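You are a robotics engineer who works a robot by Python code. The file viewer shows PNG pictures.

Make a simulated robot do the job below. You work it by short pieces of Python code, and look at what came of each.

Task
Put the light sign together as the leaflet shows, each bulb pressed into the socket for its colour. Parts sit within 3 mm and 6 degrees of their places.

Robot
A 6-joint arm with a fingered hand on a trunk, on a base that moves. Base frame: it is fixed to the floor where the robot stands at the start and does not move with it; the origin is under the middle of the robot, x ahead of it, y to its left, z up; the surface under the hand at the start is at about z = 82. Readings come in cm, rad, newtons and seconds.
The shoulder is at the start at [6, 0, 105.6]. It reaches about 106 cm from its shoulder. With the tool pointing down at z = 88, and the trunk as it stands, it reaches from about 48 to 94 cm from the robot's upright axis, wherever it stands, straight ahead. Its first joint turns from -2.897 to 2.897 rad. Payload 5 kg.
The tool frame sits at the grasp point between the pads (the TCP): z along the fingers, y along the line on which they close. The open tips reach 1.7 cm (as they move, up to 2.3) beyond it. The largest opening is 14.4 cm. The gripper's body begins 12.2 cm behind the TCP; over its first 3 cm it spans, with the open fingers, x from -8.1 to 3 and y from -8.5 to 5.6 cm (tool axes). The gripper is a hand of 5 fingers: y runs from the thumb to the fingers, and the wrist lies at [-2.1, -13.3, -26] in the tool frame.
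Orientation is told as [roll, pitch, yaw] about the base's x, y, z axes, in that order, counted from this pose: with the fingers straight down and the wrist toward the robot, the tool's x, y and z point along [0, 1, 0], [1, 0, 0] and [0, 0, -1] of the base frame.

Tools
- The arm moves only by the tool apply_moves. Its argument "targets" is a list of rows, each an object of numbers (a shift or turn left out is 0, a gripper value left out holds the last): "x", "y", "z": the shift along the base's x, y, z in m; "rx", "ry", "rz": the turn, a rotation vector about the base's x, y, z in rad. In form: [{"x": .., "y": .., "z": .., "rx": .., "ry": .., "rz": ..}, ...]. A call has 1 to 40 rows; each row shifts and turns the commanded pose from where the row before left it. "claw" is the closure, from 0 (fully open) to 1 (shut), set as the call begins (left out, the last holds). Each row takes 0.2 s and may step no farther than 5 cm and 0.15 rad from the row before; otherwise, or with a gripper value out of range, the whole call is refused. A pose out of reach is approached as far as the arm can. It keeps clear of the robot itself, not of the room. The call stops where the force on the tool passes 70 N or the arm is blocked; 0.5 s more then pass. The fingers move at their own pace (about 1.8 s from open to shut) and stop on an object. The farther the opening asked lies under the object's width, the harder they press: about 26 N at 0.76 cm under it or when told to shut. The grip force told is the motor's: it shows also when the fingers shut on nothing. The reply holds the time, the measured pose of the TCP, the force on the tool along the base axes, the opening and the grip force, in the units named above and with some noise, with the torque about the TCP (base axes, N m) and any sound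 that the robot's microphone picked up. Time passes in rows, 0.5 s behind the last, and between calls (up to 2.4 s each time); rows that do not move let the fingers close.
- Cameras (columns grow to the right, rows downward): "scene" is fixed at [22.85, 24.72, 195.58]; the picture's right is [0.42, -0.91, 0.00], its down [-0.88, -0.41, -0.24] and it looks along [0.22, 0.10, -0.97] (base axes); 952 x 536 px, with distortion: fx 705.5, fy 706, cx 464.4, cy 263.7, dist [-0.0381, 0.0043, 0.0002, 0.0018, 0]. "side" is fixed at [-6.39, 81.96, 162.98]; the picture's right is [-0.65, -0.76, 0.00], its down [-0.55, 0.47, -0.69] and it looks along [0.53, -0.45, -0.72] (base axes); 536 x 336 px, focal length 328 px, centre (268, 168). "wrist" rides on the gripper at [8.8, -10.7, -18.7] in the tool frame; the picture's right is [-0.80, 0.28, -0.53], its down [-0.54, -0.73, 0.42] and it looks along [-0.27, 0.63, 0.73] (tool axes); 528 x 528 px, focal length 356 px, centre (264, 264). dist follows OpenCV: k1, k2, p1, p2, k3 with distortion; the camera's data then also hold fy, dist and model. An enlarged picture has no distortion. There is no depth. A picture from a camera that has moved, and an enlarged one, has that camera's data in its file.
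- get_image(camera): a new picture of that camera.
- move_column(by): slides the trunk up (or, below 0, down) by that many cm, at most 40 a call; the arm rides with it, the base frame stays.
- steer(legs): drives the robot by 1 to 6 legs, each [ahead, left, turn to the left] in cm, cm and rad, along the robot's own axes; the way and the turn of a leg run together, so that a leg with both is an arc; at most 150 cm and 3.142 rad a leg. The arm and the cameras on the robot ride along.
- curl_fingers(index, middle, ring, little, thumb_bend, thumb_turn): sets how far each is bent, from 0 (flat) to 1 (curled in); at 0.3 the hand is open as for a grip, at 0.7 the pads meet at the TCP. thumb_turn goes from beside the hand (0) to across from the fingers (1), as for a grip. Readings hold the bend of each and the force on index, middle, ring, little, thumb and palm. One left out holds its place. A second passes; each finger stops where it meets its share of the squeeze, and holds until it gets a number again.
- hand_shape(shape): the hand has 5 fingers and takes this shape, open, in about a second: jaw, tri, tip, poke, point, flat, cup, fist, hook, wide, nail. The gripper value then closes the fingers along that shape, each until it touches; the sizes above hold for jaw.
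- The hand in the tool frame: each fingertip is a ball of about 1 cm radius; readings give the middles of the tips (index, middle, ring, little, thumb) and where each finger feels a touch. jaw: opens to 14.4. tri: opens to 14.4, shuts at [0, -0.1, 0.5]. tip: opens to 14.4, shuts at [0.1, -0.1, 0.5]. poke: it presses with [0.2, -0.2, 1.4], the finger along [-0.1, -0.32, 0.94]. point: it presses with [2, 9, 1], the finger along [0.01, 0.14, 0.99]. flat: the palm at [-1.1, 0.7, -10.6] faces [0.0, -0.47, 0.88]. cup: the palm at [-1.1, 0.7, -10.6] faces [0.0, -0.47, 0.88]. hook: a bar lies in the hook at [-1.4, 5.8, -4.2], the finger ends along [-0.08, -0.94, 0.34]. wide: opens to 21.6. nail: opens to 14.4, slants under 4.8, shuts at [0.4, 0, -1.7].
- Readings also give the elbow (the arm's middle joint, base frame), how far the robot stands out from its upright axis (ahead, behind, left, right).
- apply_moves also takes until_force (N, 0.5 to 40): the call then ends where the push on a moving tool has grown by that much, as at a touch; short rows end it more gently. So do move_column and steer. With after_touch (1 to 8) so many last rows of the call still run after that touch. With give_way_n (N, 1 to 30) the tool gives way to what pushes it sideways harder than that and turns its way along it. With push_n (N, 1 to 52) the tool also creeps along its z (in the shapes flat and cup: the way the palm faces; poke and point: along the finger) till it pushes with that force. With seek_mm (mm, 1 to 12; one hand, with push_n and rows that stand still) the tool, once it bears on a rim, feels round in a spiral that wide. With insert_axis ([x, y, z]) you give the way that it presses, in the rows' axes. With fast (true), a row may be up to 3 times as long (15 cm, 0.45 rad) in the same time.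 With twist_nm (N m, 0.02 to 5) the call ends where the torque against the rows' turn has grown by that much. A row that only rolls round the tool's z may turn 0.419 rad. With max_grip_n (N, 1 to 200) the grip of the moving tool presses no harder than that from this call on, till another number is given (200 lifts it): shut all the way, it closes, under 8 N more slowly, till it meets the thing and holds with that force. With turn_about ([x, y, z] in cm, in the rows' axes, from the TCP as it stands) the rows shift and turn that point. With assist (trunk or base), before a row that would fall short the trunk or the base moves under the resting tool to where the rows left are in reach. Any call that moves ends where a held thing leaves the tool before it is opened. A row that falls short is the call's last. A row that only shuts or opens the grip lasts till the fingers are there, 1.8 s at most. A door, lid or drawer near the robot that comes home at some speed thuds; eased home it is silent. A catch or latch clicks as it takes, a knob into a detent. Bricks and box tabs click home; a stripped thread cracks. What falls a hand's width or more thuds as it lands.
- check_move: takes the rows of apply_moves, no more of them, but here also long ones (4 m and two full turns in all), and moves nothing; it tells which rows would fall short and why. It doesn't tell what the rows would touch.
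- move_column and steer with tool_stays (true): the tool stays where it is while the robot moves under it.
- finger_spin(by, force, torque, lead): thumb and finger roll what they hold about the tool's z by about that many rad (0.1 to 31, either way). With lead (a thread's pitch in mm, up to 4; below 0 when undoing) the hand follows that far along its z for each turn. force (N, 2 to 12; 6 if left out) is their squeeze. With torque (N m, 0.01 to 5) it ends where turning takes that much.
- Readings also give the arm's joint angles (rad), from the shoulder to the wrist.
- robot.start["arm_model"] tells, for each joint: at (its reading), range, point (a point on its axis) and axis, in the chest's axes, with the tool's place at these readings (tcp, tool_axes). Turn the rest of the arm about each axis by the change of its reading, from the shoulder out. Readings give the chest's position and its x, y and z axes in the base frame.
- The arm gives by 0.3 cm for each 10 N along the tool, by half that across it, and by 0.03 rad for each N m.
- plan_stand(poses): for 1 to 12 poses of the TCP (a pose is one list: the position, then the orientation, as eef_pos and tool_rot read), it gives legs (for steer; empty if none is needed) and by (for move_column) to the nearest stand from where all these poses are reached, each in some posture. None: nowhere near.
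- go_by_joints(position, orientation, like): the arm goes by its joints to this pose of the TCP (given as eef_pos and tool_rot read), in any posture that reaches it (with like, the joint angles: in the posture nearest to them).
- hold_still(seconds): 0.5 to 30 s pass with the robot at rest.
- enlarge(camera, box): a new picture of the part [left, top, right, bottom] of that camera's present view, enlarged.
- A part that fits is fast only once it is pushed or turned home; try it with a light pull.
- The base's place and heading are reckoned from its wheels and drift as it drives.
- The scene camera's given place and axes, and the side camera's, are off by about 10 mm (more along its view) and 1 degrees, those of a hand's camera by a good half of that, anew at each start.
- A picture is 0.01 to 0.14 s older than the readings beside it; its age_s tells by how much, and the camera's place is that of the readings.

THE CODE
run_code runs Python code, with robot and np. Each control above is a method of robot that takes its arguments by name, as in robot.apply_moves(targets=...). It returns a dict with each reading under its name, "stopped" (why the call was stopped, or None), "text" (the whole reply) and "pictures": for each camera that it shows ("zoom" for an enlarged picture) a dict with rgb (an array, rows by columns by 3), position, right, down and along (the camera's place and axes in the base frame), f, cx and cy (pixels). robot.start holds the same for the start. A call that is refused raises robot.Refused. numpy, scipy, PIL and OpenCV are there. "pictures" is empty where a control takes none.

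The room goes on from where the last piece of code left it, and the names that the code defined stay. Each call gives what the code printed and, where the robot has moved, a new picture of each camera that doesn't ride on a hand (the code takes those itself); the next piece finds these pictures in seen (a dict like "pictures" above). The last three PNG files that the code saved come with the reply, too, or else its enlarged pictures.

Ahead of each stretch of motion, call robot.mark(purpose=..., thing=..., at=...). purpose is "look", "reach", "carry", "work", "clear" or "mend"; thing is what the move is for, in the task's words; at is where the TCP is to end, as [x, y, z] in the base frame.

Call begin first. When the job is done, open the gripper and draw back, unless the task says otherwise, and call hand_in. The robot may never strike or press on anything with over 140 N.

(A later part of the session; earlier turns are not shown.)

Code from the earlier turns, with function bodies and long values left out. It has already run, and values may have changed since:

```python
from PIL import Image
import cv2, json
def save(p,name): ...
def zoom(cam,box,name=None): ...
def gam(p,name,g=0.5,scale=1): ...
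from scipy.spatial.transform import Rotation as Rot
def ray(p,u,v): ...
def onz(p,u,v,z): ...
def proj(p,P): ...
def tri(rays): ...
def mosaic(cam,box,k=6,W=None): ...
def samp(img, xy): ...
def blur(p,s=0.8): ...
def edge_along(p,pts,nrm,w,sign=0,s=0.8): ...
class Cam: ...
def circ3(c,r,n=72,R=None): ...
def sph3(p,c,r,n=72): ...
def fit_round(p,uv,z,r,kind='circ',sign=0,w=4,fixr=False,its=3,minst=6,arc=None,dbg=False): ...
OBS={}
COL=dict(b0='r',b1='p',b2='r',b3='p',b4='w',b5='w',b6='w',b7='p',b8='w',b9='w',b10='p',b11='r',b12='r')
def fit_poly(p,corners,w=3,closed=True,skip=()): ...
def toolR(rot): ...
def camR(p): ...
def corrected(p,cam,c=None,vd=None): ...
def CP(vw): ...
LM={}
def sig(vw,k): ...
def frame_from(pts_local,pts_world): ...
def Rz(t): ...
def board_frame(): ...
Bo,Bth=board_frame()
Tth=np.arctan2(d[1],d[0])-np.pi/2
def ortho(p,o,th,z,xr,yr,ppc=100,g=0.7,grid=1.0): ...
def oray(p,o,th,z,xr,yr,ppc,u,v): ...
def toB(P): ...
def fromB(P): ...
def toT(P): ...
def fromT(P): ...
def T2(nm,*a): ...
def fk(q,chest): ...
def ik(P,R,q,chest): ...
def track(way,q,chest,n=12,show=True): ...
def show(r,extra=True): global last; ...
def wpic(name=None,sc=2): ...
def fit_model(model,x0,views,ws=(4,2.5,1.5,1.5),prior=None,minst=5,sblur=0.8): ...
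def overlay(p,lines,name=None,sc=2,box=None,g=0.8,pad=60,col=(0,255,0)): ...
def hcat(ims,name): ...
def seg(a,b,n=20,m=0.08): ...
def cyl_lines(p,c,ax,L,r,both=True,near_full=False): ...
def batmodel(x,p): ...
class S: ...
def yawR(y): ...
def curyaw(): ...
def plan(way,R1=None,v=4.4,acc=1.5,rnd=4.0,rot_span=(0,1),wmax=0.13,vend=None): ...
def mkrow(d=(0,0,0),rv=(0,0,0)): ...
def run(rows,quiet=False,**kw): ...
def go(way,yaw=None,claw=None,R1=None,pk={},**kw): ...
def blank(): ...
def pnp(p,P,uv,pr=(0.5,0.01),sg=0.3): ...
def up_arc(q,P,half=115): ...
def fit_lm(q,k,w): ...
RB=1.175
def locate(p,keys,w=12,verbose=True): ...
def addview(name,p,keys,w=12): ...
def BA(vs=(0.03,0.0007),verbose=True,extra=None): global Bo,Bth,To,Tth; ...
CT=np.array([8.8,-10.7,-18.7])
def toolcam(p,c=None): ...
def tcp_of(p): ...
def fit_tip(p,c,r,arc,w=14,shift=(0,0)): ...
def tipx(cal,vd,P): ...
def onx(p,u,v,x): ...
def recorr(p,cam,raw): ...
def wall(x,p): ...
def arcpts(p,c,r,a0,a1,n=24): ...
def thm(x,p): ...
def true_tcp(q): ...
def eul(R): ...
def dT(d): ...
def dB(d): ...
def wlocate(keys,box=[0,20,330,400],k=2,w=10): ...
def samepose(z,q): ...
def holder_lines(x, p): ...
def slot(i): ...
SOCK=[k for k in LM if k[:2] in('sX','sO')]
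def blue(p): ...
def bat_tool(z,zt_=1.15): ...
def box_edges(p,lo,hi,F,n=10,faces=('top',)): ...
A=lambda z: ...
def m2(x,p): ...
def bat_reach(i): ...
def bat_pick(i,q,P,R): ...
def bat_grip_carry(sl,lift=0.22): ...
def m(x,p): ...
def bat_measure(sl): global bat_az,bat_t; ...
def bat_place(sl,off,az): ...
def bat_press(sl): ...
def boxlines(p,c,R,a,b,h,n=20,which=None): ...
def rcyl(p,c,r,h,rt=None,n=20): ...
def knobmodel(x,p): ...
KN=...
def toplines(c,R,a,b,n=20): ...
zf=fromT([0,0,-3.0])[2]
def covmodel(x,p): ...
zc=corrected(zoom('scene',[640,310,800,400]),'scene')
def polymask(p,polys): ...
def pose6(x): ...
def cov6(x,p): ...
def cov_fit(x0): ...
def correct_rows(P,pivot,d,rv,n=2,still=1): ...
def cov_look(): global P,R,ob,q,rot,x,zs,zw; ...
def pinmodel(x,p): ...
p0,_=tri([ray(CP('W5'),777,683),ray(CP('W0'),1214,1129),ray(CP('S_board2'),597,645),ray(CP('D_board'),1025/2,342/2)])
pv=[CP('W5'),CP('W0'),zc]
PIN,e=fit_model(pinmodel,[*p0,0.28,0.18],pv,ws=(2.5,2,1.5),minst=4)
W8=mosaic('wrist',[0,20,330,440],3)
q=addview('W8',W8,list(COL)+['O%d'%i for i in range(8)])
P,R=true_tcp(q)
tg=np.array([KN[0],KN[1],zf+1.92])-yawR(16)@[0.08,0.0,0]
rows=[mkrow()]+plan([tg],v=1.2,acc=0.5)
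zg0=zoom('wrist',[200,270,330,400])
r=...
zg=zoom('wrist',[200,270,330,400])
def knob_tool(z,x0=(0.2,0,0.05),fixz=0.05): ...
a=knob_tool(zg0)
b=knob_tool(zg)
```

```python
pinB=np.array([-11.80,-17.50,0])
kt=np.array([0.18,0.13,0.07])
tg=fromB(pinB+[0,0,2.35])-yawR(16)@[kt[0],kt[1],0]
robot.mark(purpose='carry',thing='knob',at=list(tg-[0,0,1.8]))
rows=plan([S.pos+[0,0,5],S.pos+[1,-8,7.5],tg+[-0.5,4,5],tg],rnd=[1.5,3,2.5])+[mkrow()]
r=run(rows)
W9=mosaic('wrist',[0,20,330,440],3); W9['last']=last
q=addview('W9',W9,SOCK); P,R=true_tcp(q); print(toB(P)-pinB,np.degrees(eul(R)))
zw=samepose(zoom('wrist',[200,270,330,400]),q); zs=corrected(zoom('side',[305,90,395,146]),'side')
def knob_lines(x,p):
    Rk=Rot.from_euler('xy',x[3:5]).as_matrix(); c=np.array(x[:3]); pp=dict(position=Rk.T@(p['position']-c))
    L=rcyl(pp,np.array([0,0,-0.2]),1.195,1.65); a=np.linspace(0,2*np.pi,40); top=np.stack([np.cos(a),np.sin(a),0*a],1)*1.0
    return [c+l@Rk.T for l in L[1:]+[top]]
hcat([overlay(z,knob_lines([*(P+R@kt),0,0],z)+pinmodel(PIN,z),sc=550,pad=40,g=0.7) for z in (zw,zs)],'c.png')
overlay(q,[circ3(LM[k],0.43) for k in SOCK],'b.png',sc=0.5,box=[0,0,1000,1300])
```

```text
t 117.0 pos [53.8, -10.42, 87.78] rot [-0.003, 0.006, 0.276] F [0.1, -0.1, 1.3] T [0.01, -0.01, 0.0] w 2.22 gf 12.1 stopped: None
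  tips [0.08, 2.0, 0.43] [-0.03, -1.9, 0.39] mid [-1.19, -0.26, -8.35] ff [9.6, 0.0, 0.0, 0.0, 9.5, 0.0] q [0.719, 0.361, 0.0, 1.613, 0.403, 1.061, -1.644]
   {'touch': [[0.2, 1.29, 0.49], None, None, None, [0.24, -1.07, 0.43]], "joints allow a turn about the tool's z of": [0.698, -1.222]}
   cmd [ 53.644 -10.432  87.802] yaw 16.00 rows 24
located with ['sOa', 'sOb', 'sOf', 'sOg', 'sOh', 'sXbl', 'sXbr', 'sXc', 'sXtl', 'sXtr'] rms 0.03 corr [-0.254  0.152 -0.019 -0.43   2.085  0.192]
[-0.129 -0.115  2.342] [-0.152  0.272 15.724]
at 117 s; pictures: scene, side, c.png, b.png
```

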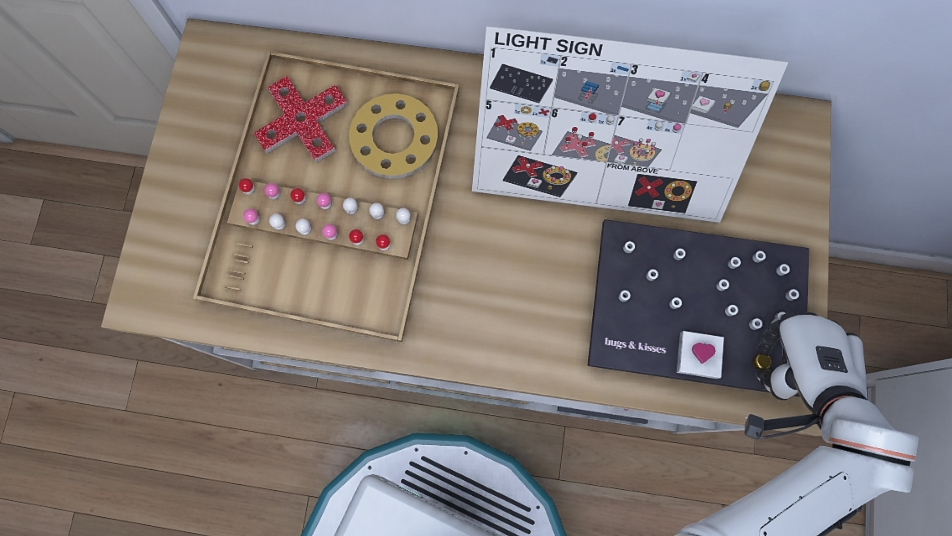

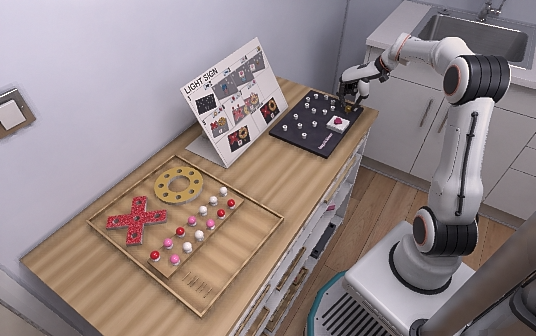

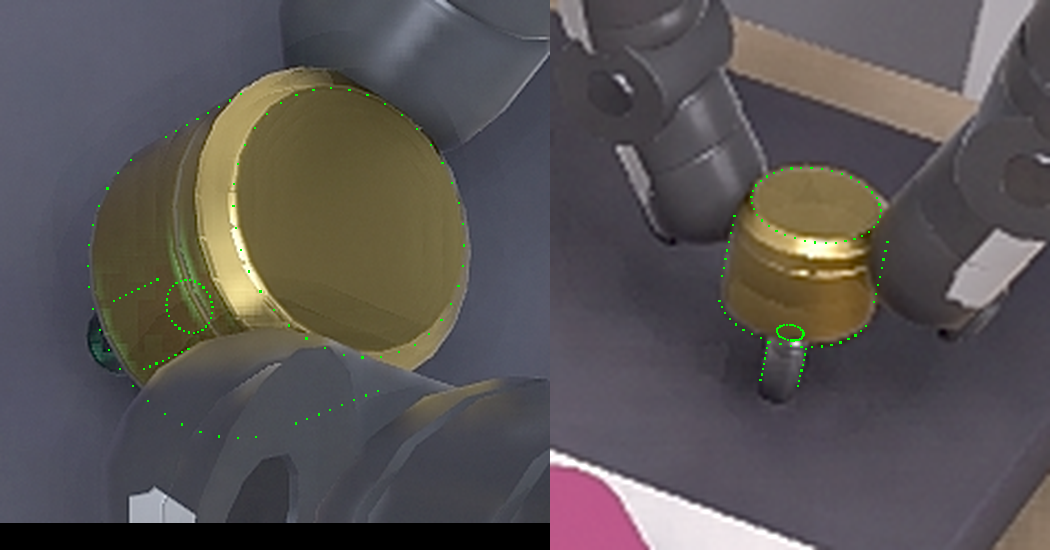

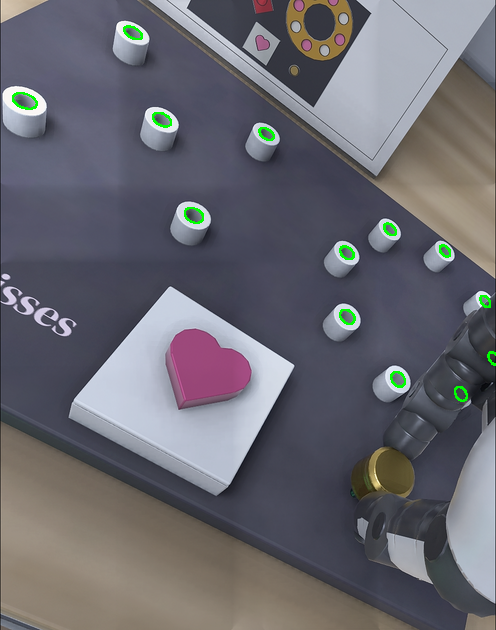

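```python
zc2=corrected(zoom('scene',[690,320,850,410]),'scene'); zw['wscale']=1.5
def knob_look(x0,views):
    x,e=fit_model(knob_lines,x0,views,ws=(3,2,1.5,1.5),prior=[1,1,1,0.03,0.03],minst=8)
    Rk=Rot.from_euler('xy',x[3:5]).as_matrix(); bot=toB(x[:3]-Rk[:,2]*1.85)-pinB
    print('top',toB(x[:3])-pinB,'bottom',bot,'tilt',np.degrees(x[3:5]),e,'tool',R.T@(x[:3]-P))
    hcat([overlay(z,knob_lines(x,z),sc=400,pad=25,g=0.7) for z in views],'c.png'); return x,bot
x,bot=knob_look([*(P+R@kt),0,0],[zw,zs,zc2]); kt=R.T@(x[:3]-P)
assert np.abs(bot[:2]).max()<0.25 and np.abs(x[3:5]).max()<0.04
robot.mark(purpose='work',thing='knob',at=list(P-[0,0,1.8]))
S.pos=P.copy()
r=run([mkrow(dB([-bot[0],-bot[1],-0.2])),mkrow([0,0,-0.2])]+[mkrow([0,0,-0.14])]*11,until_force=9)
q,P,R,_=wlocate(SOCK,box=[0,20,264,284]); S.pos=P.copy()
zw=samepose(zoom('wrist',[200,270,330,400]),q); zw['wscale']=1.5; zs=corrected(zoom('side',[305,90,395,146]),'side'); zc2=corrected(zoom('scene',[690,320,850,410]),'scene')
x,bot=knob_look([*(P+R@kt),0,0],[zw,zs,zc2])
```

```text
top [0.014 0.083 2.339] bottom [-0.029  0.061  0.49 ] tilt [-1.035  1.086] (0.32, 129, 165) tool [0.2   0.14  0.002]
t 119.9 pos [54.04, -10.45, 86.09] rot [-0.005, 0.004, 0.276] F [-1.6, 0.2, 6.4] T [0.03, 0.01, 0.0] w 2.29 gf 12.2 stopped: None
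  tips [0.08, 2.0, 0.43] [0.09, -1.92, 0.36] mid [-1.19, -0.26, -8.35] ff [10.2, 0.0, 0.0, 0.0, 11.7, 0.1] q [0.719, 0.38, 0.0, 1.627, 0.431, 1.03, -1.663]
   {'touch': [[0.21, 1.35, 0.49], None, None, None, [0.11, -1.1, 0.43]], "joints allow a turn about the tool's z of": [0.524, -1.222]}
   cmd [ 53.673 -10.42   85.854] yaw 16.00 rows 13
true tcp [ 53.724 -10.529  86.199] T [-12.635 -73.38    0.451] B [-11.883 -17.794   0.747] rot [-0.245  0.192 15.681] n 6 corr [-0.168  0.096  0.067 -2.699 -0.755  0.943]
top [ 0.048 -0.067  0.881] bottom [ 0.014 -0.05  -0.969] tilt [0.176 1.171] (0.31, 127, 162) tool [ 0.229  0.127 -0.135]
at 120 s; pictures: scene, side, c.png
```

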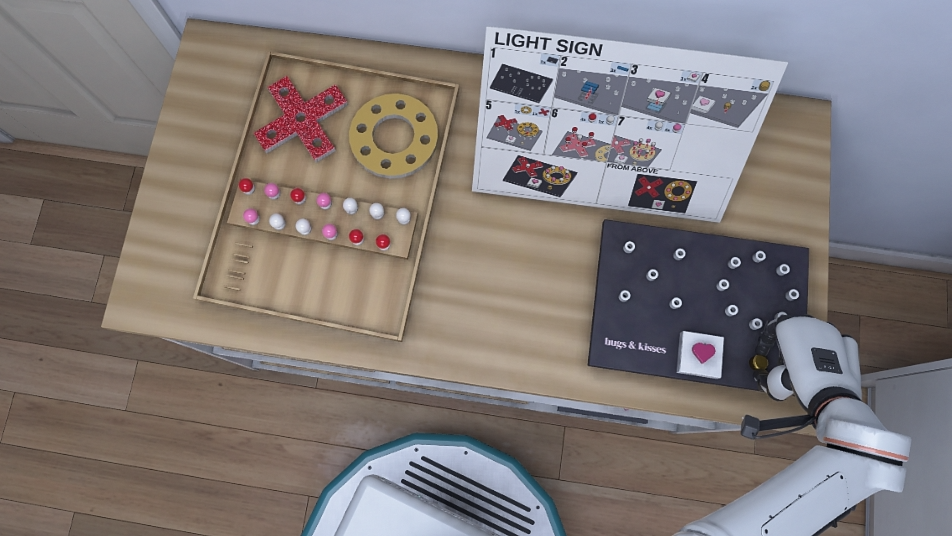

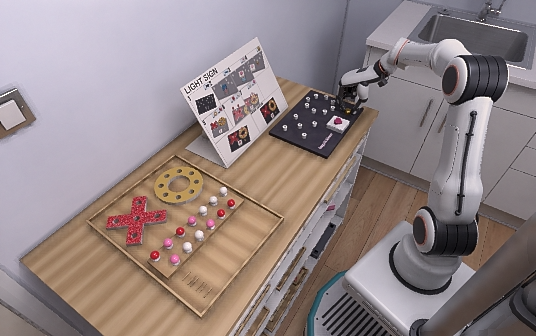

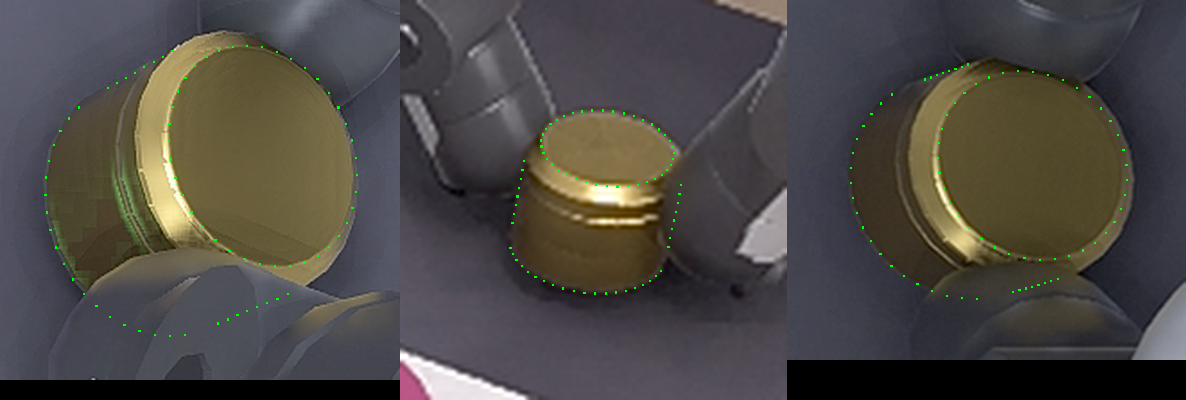

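```python
r=run([mkrow([0,0,-0.1])]*5,until_force=8)
q,P,R,_=wlocate(SOCK,box=[0,20,264,284]); 
zw=samepose(zoom('wrist',[200,270,330,400]),q); zw['wscale']=1.5; zs=corrected(zoom('side',[305,90,395,146]),'side'); zc2=corrected(zoom('scene',[690,320,850,410]),'scene')
x,bot=knob_look([*(P+R@[0.23,0.13,-0.1]),0,0],[zw,zs,zc2])
```

```text
t 121.1 pos [53.9, -10.54, 85.6] rot [-0.005, 0.004, 0.276] F [-0.9, -0.2, 7.4] T [0.01, 0.03, -0.02] w 2.32 gf 11.3 stopped: None
  tips [0.12, 1.89, 0.52] [0.09, -2.02, 0.43] mid [-1.2, -0.3, -8.38] ff [10.8, 0.0, 0.0, 0.1, 12.0, 0.0] q [0.719, 0.386, 0.0, 1.632, 0.44, 1.021, -1.67]
   {'touch': [[0.35, 1.32, 0.51], None, None, None, [0.25, -1.14, 0.38]], "joints allow a turn about the tool's z of": [0.524, -1.222], 'heard': 'snap'}
   cmd [ 53.724 -10.529  85.699] yaw 16.00 rows 5
true tcp [ 53.731 -10.542  85.709] T [-12.631 -73.394  -0.039] B [-11.879 -17.809   0.258] rot [-0.251  0.204 15.726] n 6 corr [-0.052  0.075 -0.061  0.142  0.561  0.779]
top [ 0.007 -0.043  0.451] bottom [ 0.014 -0.007 -1.399] tilt [1.12  0.131] (0.28, 143, 173) tool [ 0.266  0.082 -0.195]
at 121 s; pictures: scene, side, c.png
```

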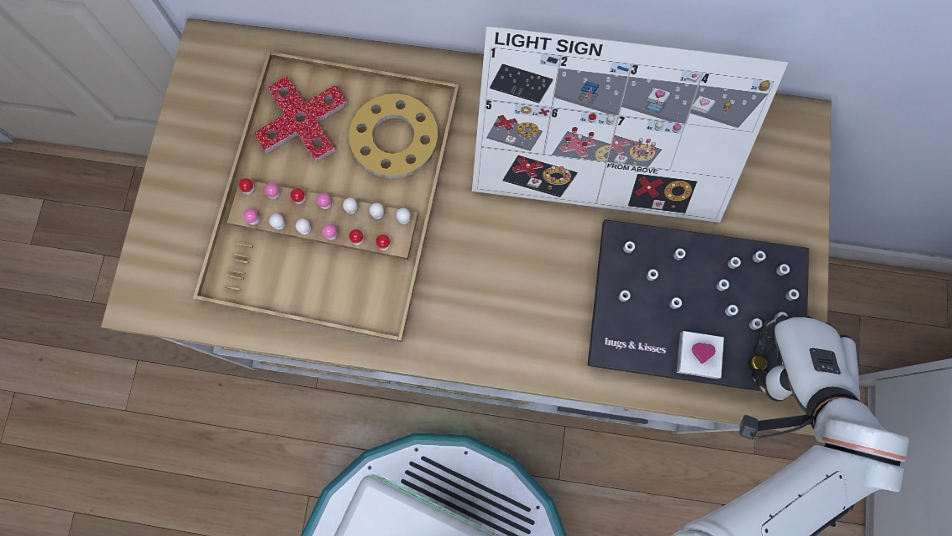

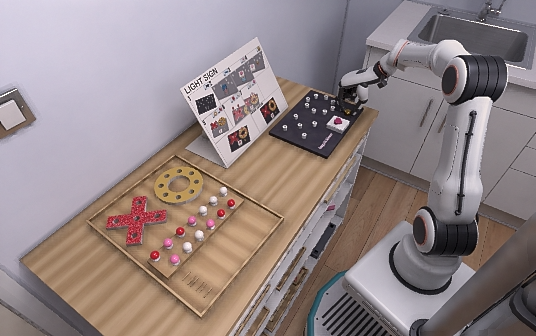

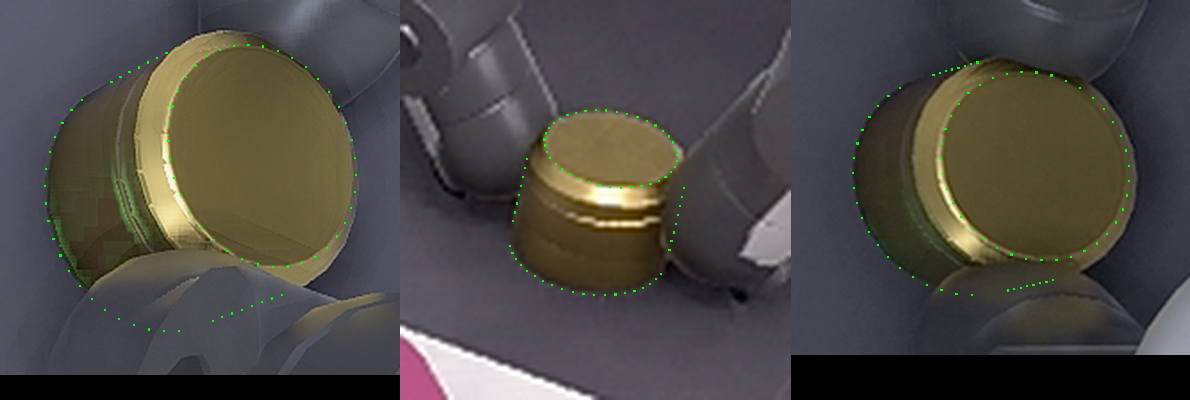

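```python
OBS.pop('W9')
def xpoly(L=8.3,w=2.0):
    pts=[]
    for k in range(4):
        Rk=Rz(np.pi/4+k*np.pi/2); pts+=[Rk@[w,-w,0],Rk@[L,-w,0],Rk@[L,w,0]]
    return np.array(pts)
def prism_lines(p,c,Rm,poly,h,n=14,tops=True):
    out=[]; N=len(poly)
    for i in range(N):
        a,b=poly[i],poly[(i+1)%N]; A,B_=c+Rm@a,c+Rm@b
        out.append(seg(A,B_,n,0.12))
    return out
def xmodel(x,p): return prism_lines(p,np.array(x[:3]),Rz(x[3]),xpoly(x[4],x[5]),1.37)
def chroma(p,f):
    a=p['rgb'].astype(np.float32); z={k:w for k,w in p.items() if not k.startswith('_')}; z['rgb']=np.repeat(f(a).clip(0,255)[...,None],3,-1).astype(np.uint8); return z
vX=[CP('S_tray'),CP('D_tray')]
XP,e=fit_model(xmodel,[*LM['hXc'],Tth,8.3,2.0],vX,ws=(4,3,2,1.5)); print(XP,toT(XP[:3]),np.degrees(XP[3]-Tth),e)
for k in ['hXc','hXtl','hXtr','hXbl','hXbr']: print(k,toT(LM[k]),toT(LM[k])-toT(LM['hXc']))
hcat([overlay(p,xmodel(XP,p),sc=550,pad=25) for p in vX],'a.png')
sc0=corrected(robot.start['pictures']['scene'],'scene'); sd0=corrected(robot.start['pictures']['side'],'side')
LEAF=np.array([tri([ray(sc0,*a),ray(sd0,*b)])[0] for a,b in [((486.5,27),(180,88)),((788,62),(258,37)),((721,222),(288,107)),((473,191),(228,168))]])
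print(np.array([toB(l) for l in LEAF]))
u,v=np.meshgrid(np.linspace(0,1,43),np.linspace(0,1,31)); u=u.ravel()[:,None]; v=v.ravel()[:,None]
LEAFP=(LEAF[0]*(1-u)+LEAF[1]*u)*(1-v)+(LEAF[3]*(1-u)+LEAF[2]*u)*v
from scipy.spatial import cKDTree
LT=cKDTree(LEAFP)
HANDP=np.array([[x_,y_,z_] for x_ in(3.4,-2,-8.2) for y_,z_ in[(6.5,1.7),(9.5,-2),(9.5,-6),(7,-11),(0,-15),(-9,0)]])
def clearance(rows,extra=None):
    p=S.pos.copy();R_=S.R.copy(); best=99; pts=HANDP if extra is None else np.vstack([HANDP,extra]); zs_=[]
    for w in rows:
        for h in range(2):
            p=p+50*np.array([w['x'],w['y'],w['z']]); R_=Rot.from_rotvec(0.5*np.array([w['rx'],w['ry'],w['rz']])).as_matrix()@R_
            best=min(best,LT.query(p+pts@R_.T)[0].min())
    return best
S.pos=np.array([53.72,-10.53,85.7])
tgX=np.array([XP[0],XP[1],zf+1.8+2.2])
rows=plan([S.pos+[0,0,7],fromB([-3,42,8.5]),tgX+[0,-2,5.5],tgX],yawR(np.degrees(XP[3])),rnd=[2.5,8,2.5])
print(len(rows),clearance(rows),robot.check_move(targets=rows)['text'])
```

```text
[60.851 75.266 84.102  0.238  8.298  1.989] [14.514  8.317 -1.646] 0.0132202978111894 (0.25, 227, 292)
hXc [14.52   8.32  -1.658] [0. 0. 0.]
hXtl [18.631 12.423 -1.658] [4.111 4.103 0.   ]
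hXtr [18.621  4.22  -1.658] [ 4.102 -4.1   -0.   ]
hXbl [10.415 12.423 -1.659] [-4.104  4.103 -0.   ]
hXbr [10.423  4.214 -1.658] [-4.096 -4.106  0.   ]
[[ 25.42   31.146  23.679]
 [ 26.059 -10.804  23.279]
 [ 11.639 -11.342  -3.27 ]
 [ 10.688  30.754  -2.692]]
26 8.435260723437969 every row is in reach
fingertips at the last pose, as now bent (base frame): [[62.8, 75.9, 85.7], [61.0, 74.1, 94.6], [61.3, 71.8, 95.5], [61.5, 70.1, 96.2], [59.0, 75.0, 85.8]]
at 121 s; pictures: scene, side, a.png
```

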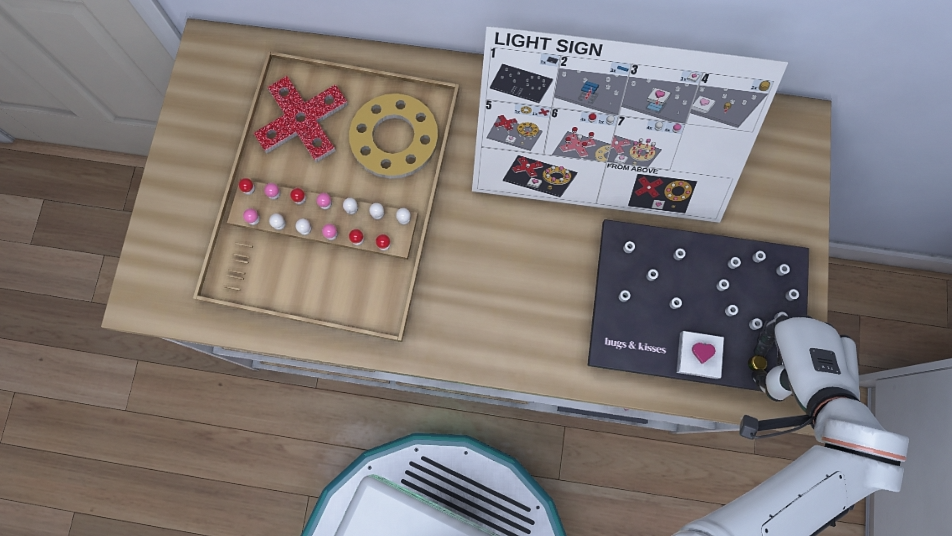

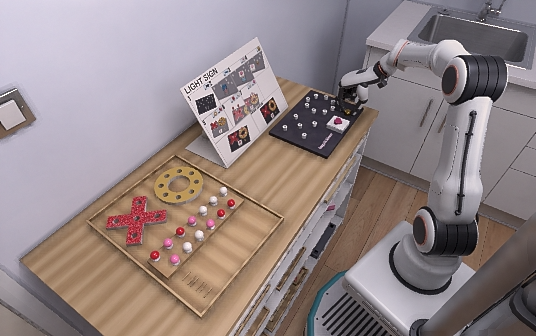

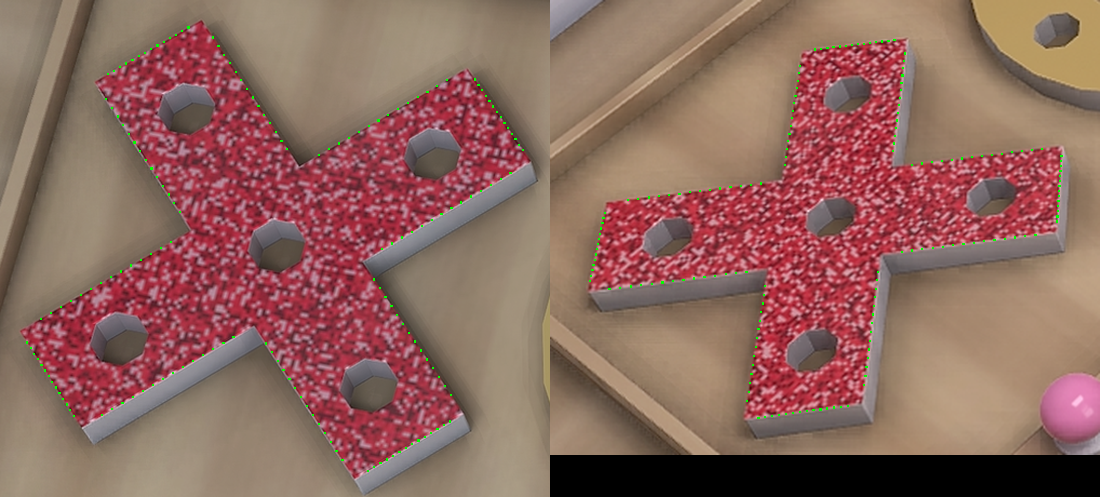

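```python
robot.mark(purpose='clear',thing='knob',at=list(S.pos+[0,0,3]))
S.pos=np.array([53.72,-10.53,85.4])
run([mkrow([0,0,0.2]),mkrow([0,0,0.2]),mkrow([0,0,0.6]),mkrow([0,0,1.2]),mkrow([0,0,0.9])],claw=0.74,quiet=True)
robot.mark(purpose='reach',thing='X',at=list(tgX-[0,0,2.2]))
rows=plan([S.pos+[0,0,4.5],fromB([-3,42,8.5]),tgX+[0,-2,5.5],tgX],yawR(np.degrees(XP[3])),rnd=[2,8,2.5])+[mkrow()]
r=run(rows,claw=0.42)
W10=mosaic('wrist',[0,100,330,500],3); W10['last']=last
q=corrected(W10,'wrist')
overlay(q,xmodel(XP,q)+[sph3(q,LM[k],RB) for k in ['b0','b1','b2']],'b.png',sc=0.7,box=[0,0,1000,1200])
```

```text
t 122.5 pos [53.83, -10.56, 88.37] rot [-0.003, 0.004, 0.276] F [-0.3, 0.1, 0.4] T [0.01, 0.02, -0.01] w 4.01 gf 0.1 stopped: None
   {"joints allow a turn about the tool's z of": [0.698, -1.222]}
   cmd [ 53.72 -10.53  88.5 ] yaw 16.00 rows 5
t 129.0 pos [61.0, 75.35, 86.8] rot [0.0, 0.005, 0.237] F [0.1, -0.3, 0.0] T [0.0, 0.0, 0.02] w 7.95 gf 0.0 stopped: None
  tips [-0.01, 5.17, 0.48] [-0.06, -5.28, 0.41] mid [-1.15, -0.59, -6.67] ff [0.1, 0.0, 0.1, 0.0, 0.0, 0.0] q [-0.791, 0.808, 0.0, 0.937, -0.695, 1.021, 0.468]
   {"joints allow a turn about the tool's z of": [0.524, -1.222]}
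   cmd [60.851 75.266 86.748] yaw 13.65 rows 27
at 129 s; pictures: scene, side, b.png
```

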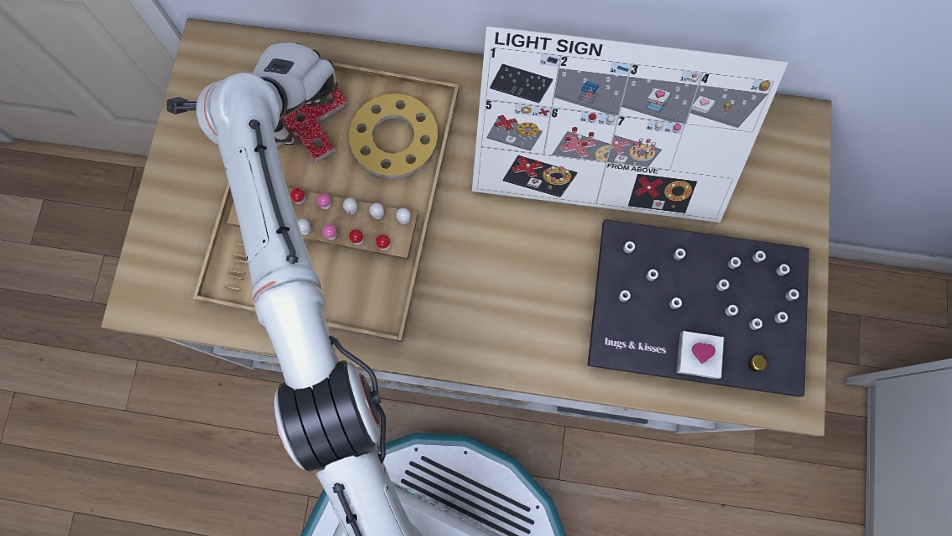

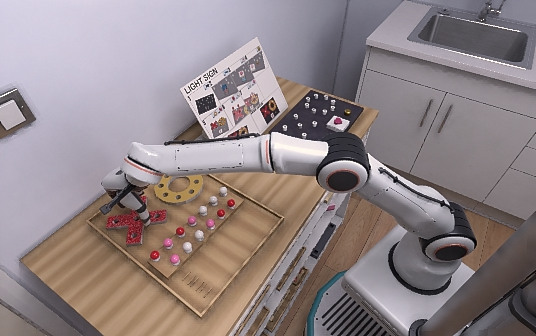

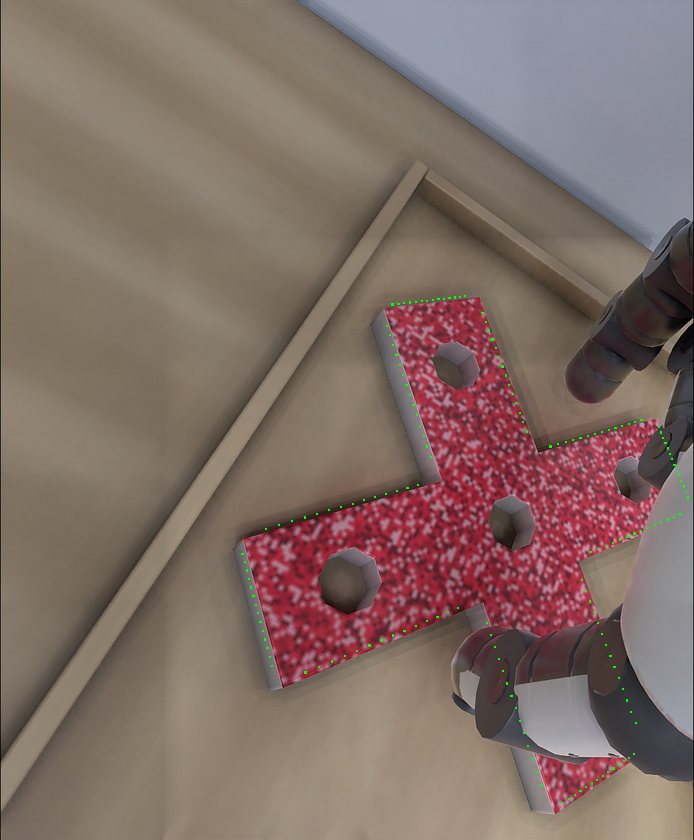

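```python
MX=np.diag([1,-1,-1.])
def upcam(z):
    """camera in the tool frame mirrored so that z is up (x = tool x, y = -tool y)"""
    qt=toolcam(z); qt.update({k:MX@qt[k] for k in('position','right','down','along')}); return qt
def xl6(x,p):
    c,Rm=pose6(x); L=prism_lines(p,c,Rm,xpoly(8.298,1.99),1.37,n=20)
    return L
def handmask(p,ft,grow=1.0):
    """mask of the wrist picture where the hand does not hide things (rough polygons in the 528 px picture)"""
    q=toolcam(p); F=p['f']/355.7
    T=lambda pts:(np.array(pts,float)-264)*F+[p['cx'],p['cy']]
    m_=np.ones(p['rgb'].shape[:2],np.uint8)
    cv2.fillPoly(m_,[np.int32(T([(292,385),(296,345),(300,322),(305,285),(300,225),(360,170),(400,155),(528,205),(528,528),(470,385),(345,465),(300,460),(282,440)]))],0)
    for c,j,r_ in ((ft[0],(315,222),1.25),(ft[4],(292,410),1.45)):
        uv=proj(q,c); rr=r_*p['f']/np.linalg.norm(np.array(c)-CT)
        cv2.circle(m_,tuple(np.int32(uv)),int(rr*grow),0,-1); cv2.line(m_,tuple(np.int32(uv)),tuple(np.int32(T(j))),0,int(2.3*rr*grow))
    uv=proj(q,np.array(ft[4])+[0,-1.4,-2.8]); cv2.circle(m_,tuple(np.int32(uv)),int(1.9*p['f']/20),0,-1)
    return m_
qm=upcam(W10); qm['mask']=handmask(W10,last['fingertips'])
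xt,e=fit_model(xl6,[0,0,-(S.pos[2]-XP[2]),0,0,0],[qm],ws=(7,4,2,1.5),prior=[1,1,0.1,0.003,0.003,0.05]); print(xt,np.degrees(xt[3:]),e)
d=S.R@(MX@[xt[0],xt[1],0])-S.R@[0.05,-0.02,0]; print(d)
dz=xt[2]+0.43+0.45
r=run([mkrow(d+[0,0,dz*0.3]),mkrow([0,0,dz*0.4]),mkrow([0,0,dz*0.3])]+[mkrow([0,0,-0.1])]*9,until_force=3)
zg0=mosaic('wrist',[130,200,330,480],2.6)
qm=upcam(zg0); qm['mask']=handmask(zg0,last['fingertips'])
xt,e=fit_model(xl6,[0,0,-0.4,0,0,0],[qm],ws=(7,4,2,1.5),prior=[1,1,0.1,0.003,0.003,0.05]); print(xt,np.degrees(xt[3:]),e)
im=overlay(qm,xl6(xt,qm),'b.png',sc=600)
```

```text
[ 0.016  0.101 -2.709 -0.    -0.004  0.002] [-0.023 -0.243  0.129] (0.27, 131, 155)
[-0.07  -0.053  0.   ]
t 132.0 pos [60.97, 75.26, 84.27] rot [-0.001, 0.002, 0.237] F [-0.2, 0.4, 2.3] T [0.04, -0.11, 0.03] w 8.34 gf 0.1 stopped: stopped in row 12: the force on the tool changed by as much as was asked; the commanded pose now lies on the row's line, as far along as the tool got
  tips [-0.04, 4.99, 0.63] [-0.06, -5.28, 0.41] mid [-1.15, -0.59, -6.67] ff [2.7, 0.0, 0.0, 0.1, 0.0, 0.0] q [-0.792, 0.812, 0.0, 0.99, -0.702, 0.956, 0.522]
   {'touch': [[0.37, 5.58, 1.81], None, None, None, None], "joints allow a turn about the tool's z of": [0.524, -1.222], 'stopped in row 12': "the force on the tool changed by as much as was asked; the commanded pose now lies on the row's line, as far along as the tool got"}
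   cmd [60.78  75.213 84.02 ] yaw 13.65 rows 12
[-0.058 -0.03  -0.343  0.005 -0.007  0.   ] [ 0.261 -0.397  0.017] (0.24, 102, 125)
at 132 s; pictures: scene, side, b.png
```

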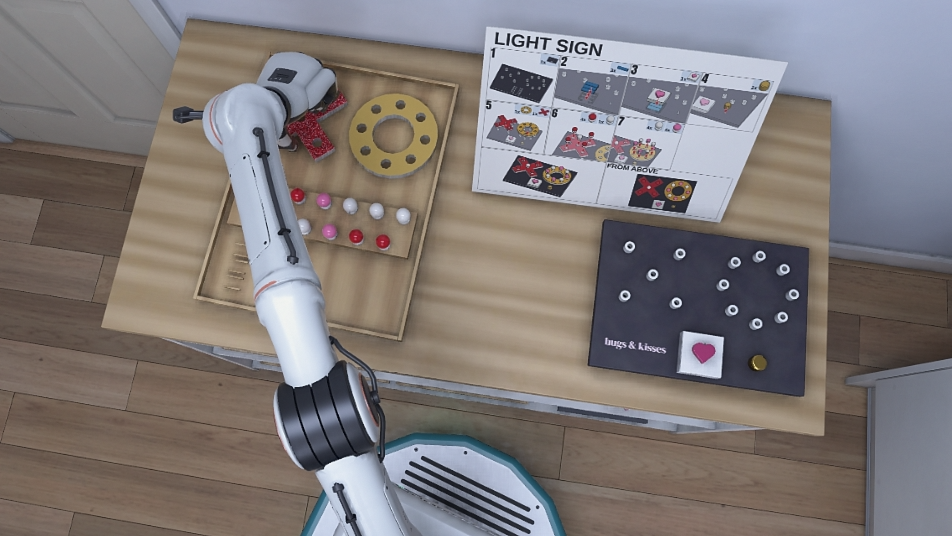

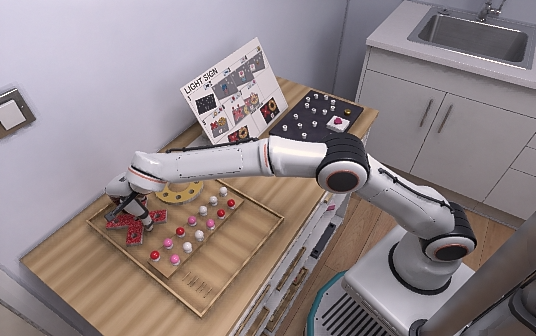

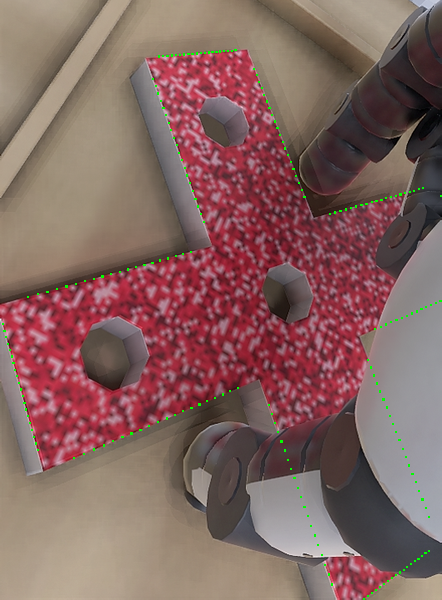

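```python
S.pos=np.array([60.85,75.24,84.4])
r=run([mkrow()],claw=1.0,max_grip_n=18)
if r['finger_force']<10: r=run([mkrow()]*3)
assert 5.5<r['grip_width']<7
tgXB=fromB([0,0,0.35+1.37+0.75])
robot.mark(purpose='carry',thing='X',at=list(tgXB-[0,0,2.1]))
r=run([mkrow([0,0,0.3]),mkrow([0,0,0.8]),mkrow([0,0,1.2]),mkrow([0,0,0.8])])
zg=mosaic('wrist',[130,200,330,480],2.6)
qm=upcam(zg); qm['mask']=handmask(zg,last['fingertips'])
xt,e=fit_model(xl6,[0,0,-0.4,0,0,0],[qm],ws=(7,4,2,1.5),prior=[1,1,0.1,0.1,0.1,0.05]); print(xt,np.degrees(xt[3:]),e)
im=overlay(qm,xl6(xt,qm),'b.png',sc=600)
```

```text
t 133.5 pos [60.96, 75.35, 84.29] rot [-0.001, 0.003, 0.237] F [1.2, -0.3, 1.2] T [0.0, -0.13, 0.07] w 5.95 gf 18.5 stopped: None
  tips [0.06, 4.01, 0.53] [-0.01, -4.0, 0.36] mid [-1.24, -0.61, -7.14] ff [13.8, 0.0, 0.0, 0.0, 11.7, 0.0] q [-0.792, 0.81, 0.0, 0.991, -0.702, 0.958, 0.522]
   {'mean force': [0.5, 0.41, 1.8], 'touch': [[0.17, 3.65, 0.74], None, None, None, [0.06, -3.26, 0.48]], "joints allow a turn about the tool's z of": [0.524, -1.222]}
   cmd [60.85 75.24 84.4 ] yaw 13.65 rows 1
t 134.8 pos [60.93, 75.17, 87.23] rot [-0.002, 0.005, 0.24] F [0.5, -0.4, -1.4] T [-0.03, -0.01, -0.02] w 5.72 gf 18.1 stopped: None
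  tips [0.08, 3.93, 0.58] [-0.01, -4.0, 0.36] mid [-1.17, -0.27, -8.34] ff [17.2, 0.0, 0.0, 0.1, 17.2, 0.0] q [-0.789, 0.801, 0.0, 0.934, -0.695, 1.031, 0.457]
   {'touch': [[0.14, 3.54, 0.68], None, None, None, [0.04, -3.3, 0.44]], "joints allow a turn about the tool's z of": [0.524, -1.222]}
   cmd [60.85 75.24 87.5 ] yaw 13.65 rows 4
[ 0.03  -0.119 -0.355  0.009 -0.009  0.008] [ 0.534 -0.493  0.467] (0.13, 116, 126)
at 135 s; pictures: scene, side, b.png
```

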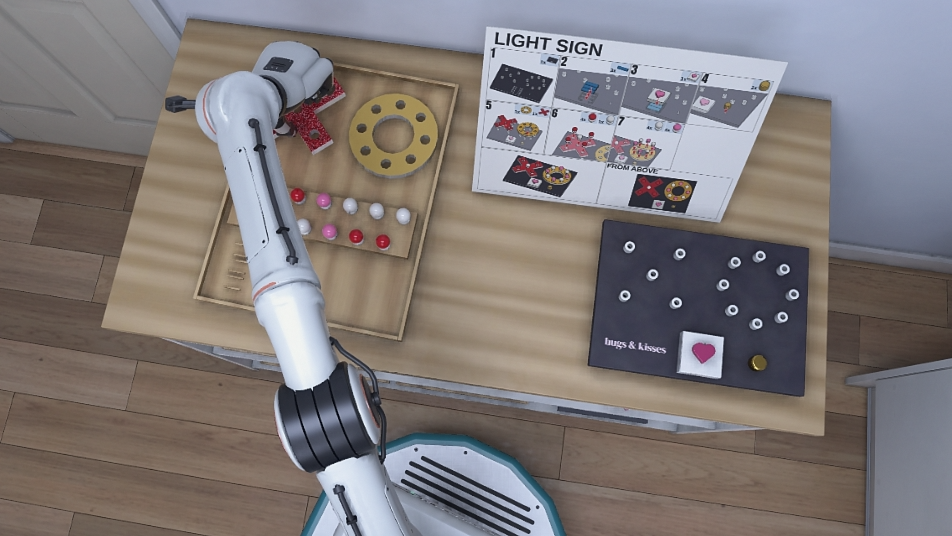

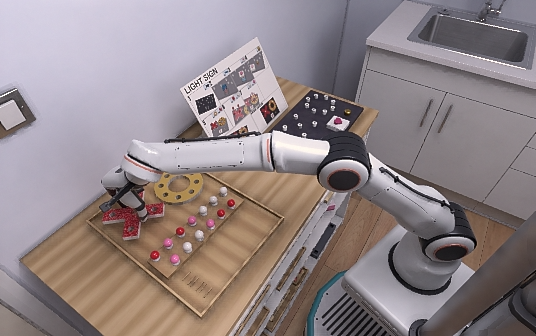

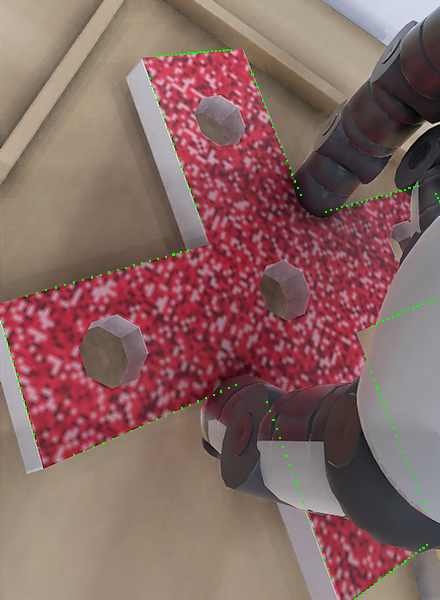

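```python
S.pos=np.array([60.85,75.22,87.35])
XPTS=np.array([[sx*7.3,sy*7.3,1.0] for sx in(1,-1,0) for sy in(1,-1)])
yaw=np.degrees(Bth)-0.35
tg=tgXB-yawR(yaw)@[0.03,0.12,0]
rows=plan([S.pos+[-1,-1,5.5],fromB([-2,44,8]),tg+dB([-1,4,4.5]),tg],yawR(yaw),rnd=[2,8,2.5],v=4.2,acc=1.2)+[mkrow()]
print(len(rows),clearance(rows,XPTS))
r=run(rows)
Wx=mosaic('wrist',[110,130,400,500],3)
zs=corrected(zoom('side',[262,92,352,148]),'side'); zc2=corrected(zoom('scene',[580,215,760,330]),'scene')
hcat([Image.fromarray(Wx['rgb']).resize((Wx['rgb'].shape[1]*2//3,Wx['rgb'].shape[0]*2//3)),Image.fromarray(zs['rgb']).resize((804,504))],'b.png'); gam(zc2,'c.png',0.8)
```

```text
23 5.321514840962388
t 140.5 pos [59.94, 9.9, 87.76] rot [-0.004, 0.005, 0.279] F [-1.0, 1.0, -0.8] T [0.0, -0.03, -0.02] w 5.72 gf 17.9 stopped: None
  tips [0.15, 3.85, 0.63] [-0.01, -4.0, 0.36] mid [-1.17, -0.27, -8.34] ff [19.3, 0.1, 0.0, 0.0, 19.5, 0.0] q [0.328, 0.23, 0.0, 1.787, 0.387, 0.764, -1.192]
   {'touch': [[0.14, 3.37, 0.63], None, None, None, [-0.01, -3.35, 0.33]], "joints allow a turn about the tool's z of": [0.349, -1.571]}
   cmd [59.916  9.857 87.922] yaw 16.26 rows 23
at 140 s; pictures: scene, side, b.png, c.png
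```

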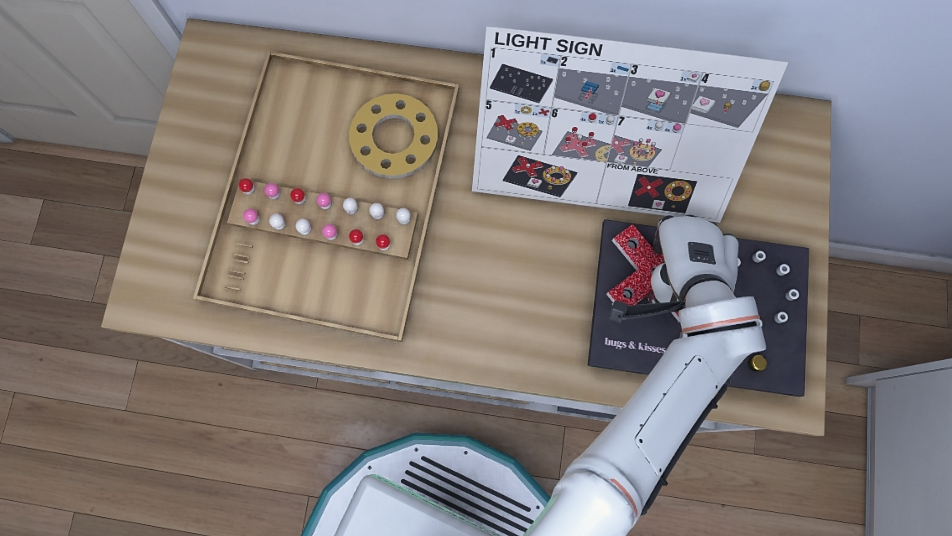

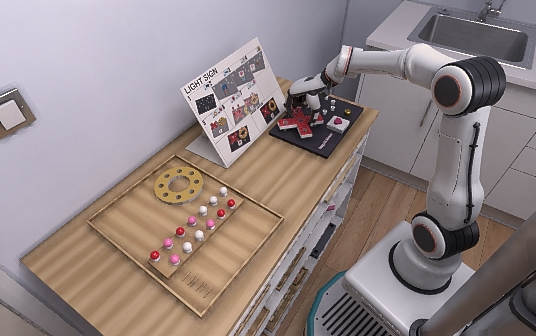

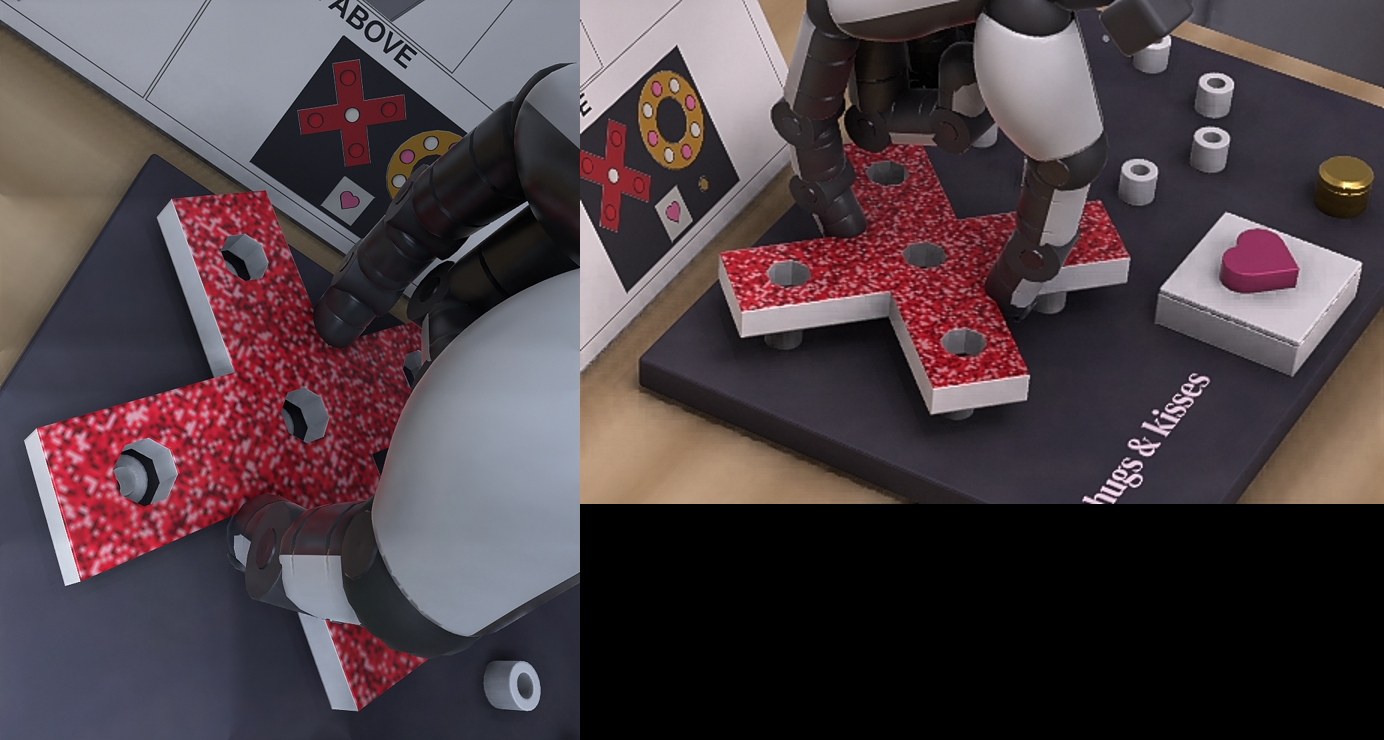

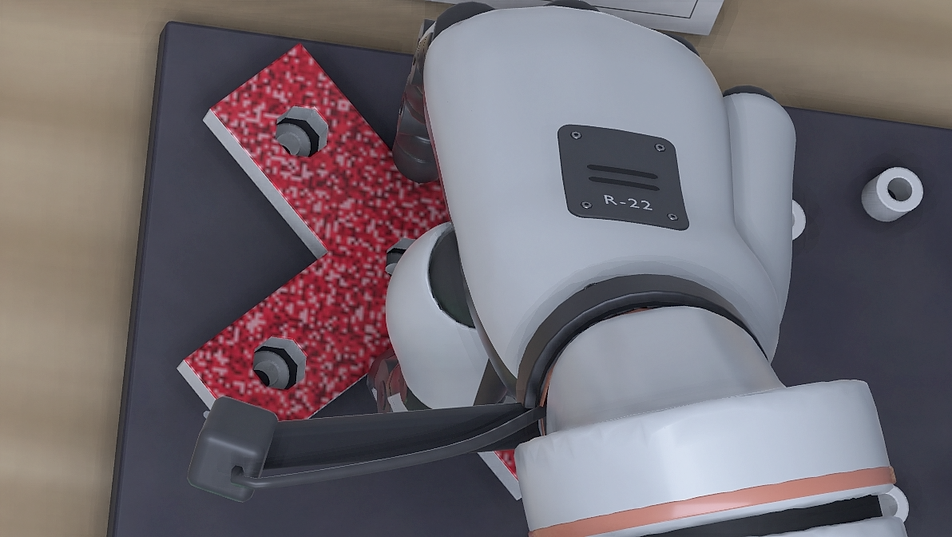

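```python
def prism_model(poly,h,x0,views,n=16,hole_polys=()):
    vis={}
    c,Rm=pose6(x0)
    for p in views:
        v=[]
        for i in range(len(poly)):
            a,b=poly[i],poly[(i+1)%len(poly)]; d=b-a; nr=Rm@np.array([d[1],-d[0],0])/np.linalg.norm(d); w=p['position']-(c+Rm@(a+b)/2)
            v.append(nr@w/np.linalg.norm(w))
        vis[id(p)]=v
    def mod(x,p):
        c,Rm=pose6(x); out=[]; hh=x[6] if len(x)>6 else h
        for i,v in enumerate(vis[id(p)]):
            a,b=poly[i],poly[(i+1)%len(poly)]; A,B_=c+Rm@a,c+Rm@b
            if v<0 or v>0.1: out.append(seg(A,B_,n,0.15))
            if v>0.1: out.append(seg(A-Rm[:,2]*hh,B_-Rm[:,2]*hh,n,0.2))
        return out
    return mod
sidepoly=[[(130,0),(200,0),(192,160),(160,165),(130,130)],[(170,0),(360,0),(360,120),(320,200),(300,218),(262,205),(285,110),(170,105)]]
scenepoly=[[(385,0),(952,0),(952,537),(520,537),(505,450),(185,505),(185,395),(365,395),(365,350),(380,240),(440,215),(385,180)]]
polymask(zs,sidepoly); polymask(zc2,scenepoly)
XPOLY=xpoly(8.298,1.99)
def letter_fit(poly,x0,views,org,n=16):
    mod=prism_model(poly,1.37,x0,views,n)
    x,e=fit_model(mod,[*x0,1.37],views,ws=(5,3,2,1.5,1.5),prior=[1,1,1,0.1,0.1,0.1,0.02],minst=15)
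    c,Rm=pose6(x); ob=toB(c-Rm[:,2]*x[6])-org; rot=Rot.from_matrix(Rz(-Bth)@Rm).as_euler('xyz')
    print('top',toB(c)-org,'bottom',ob,'rot',np.degrees(rot),'h',x[6],e)
    hcat([overlay(z,mod(x,z),sc=600,pad=20,g=0.8) for z in views],'c.png'); return x,ob,rot
x,ob,rot=letter_fit(XPOLY,[*fromB([0,0,2.05]),0,0,Bth],[zs,zc2],np.zeros(3))
qm=upcam(Wx); qm['mask']=handmask(Wx,last['fingertips'])
xt,e=fit_model(xl6,xt,[qm],ws=(7,4,2,1.5),prior=[1,1,0.1,0.1,0.1,0.05]); print('in tool',xt,np.degrees(xt[3:]),e)
Pw,Rw=tcp_of(Wx); print('by wrist pose',toB(Pw+Rw@MX@xt[:3]),np.degrees(Rot.from_matrix(Rz(-Bth)@Rw@MX@pose6(xt)[1]).as_euler('xyz')))
```

```text
top [-0.11  -0.019  2.166] bottom [-0.123 -0.028  0.782] rot [-0.387  0.541 -0.29 ] h 1.3838270658760135 (0.16, 256, 270)
in tool [ 0.011 -0.117 -0.326  0.005 -0.002  0.009] [ 0.302 -0.136  0.488] (0.16, 112, 127)
by wrist pose [-0.043 -0.112  2.114] [ 0.623  0.192 89.612]
at 140 s; pictures: c.png
```

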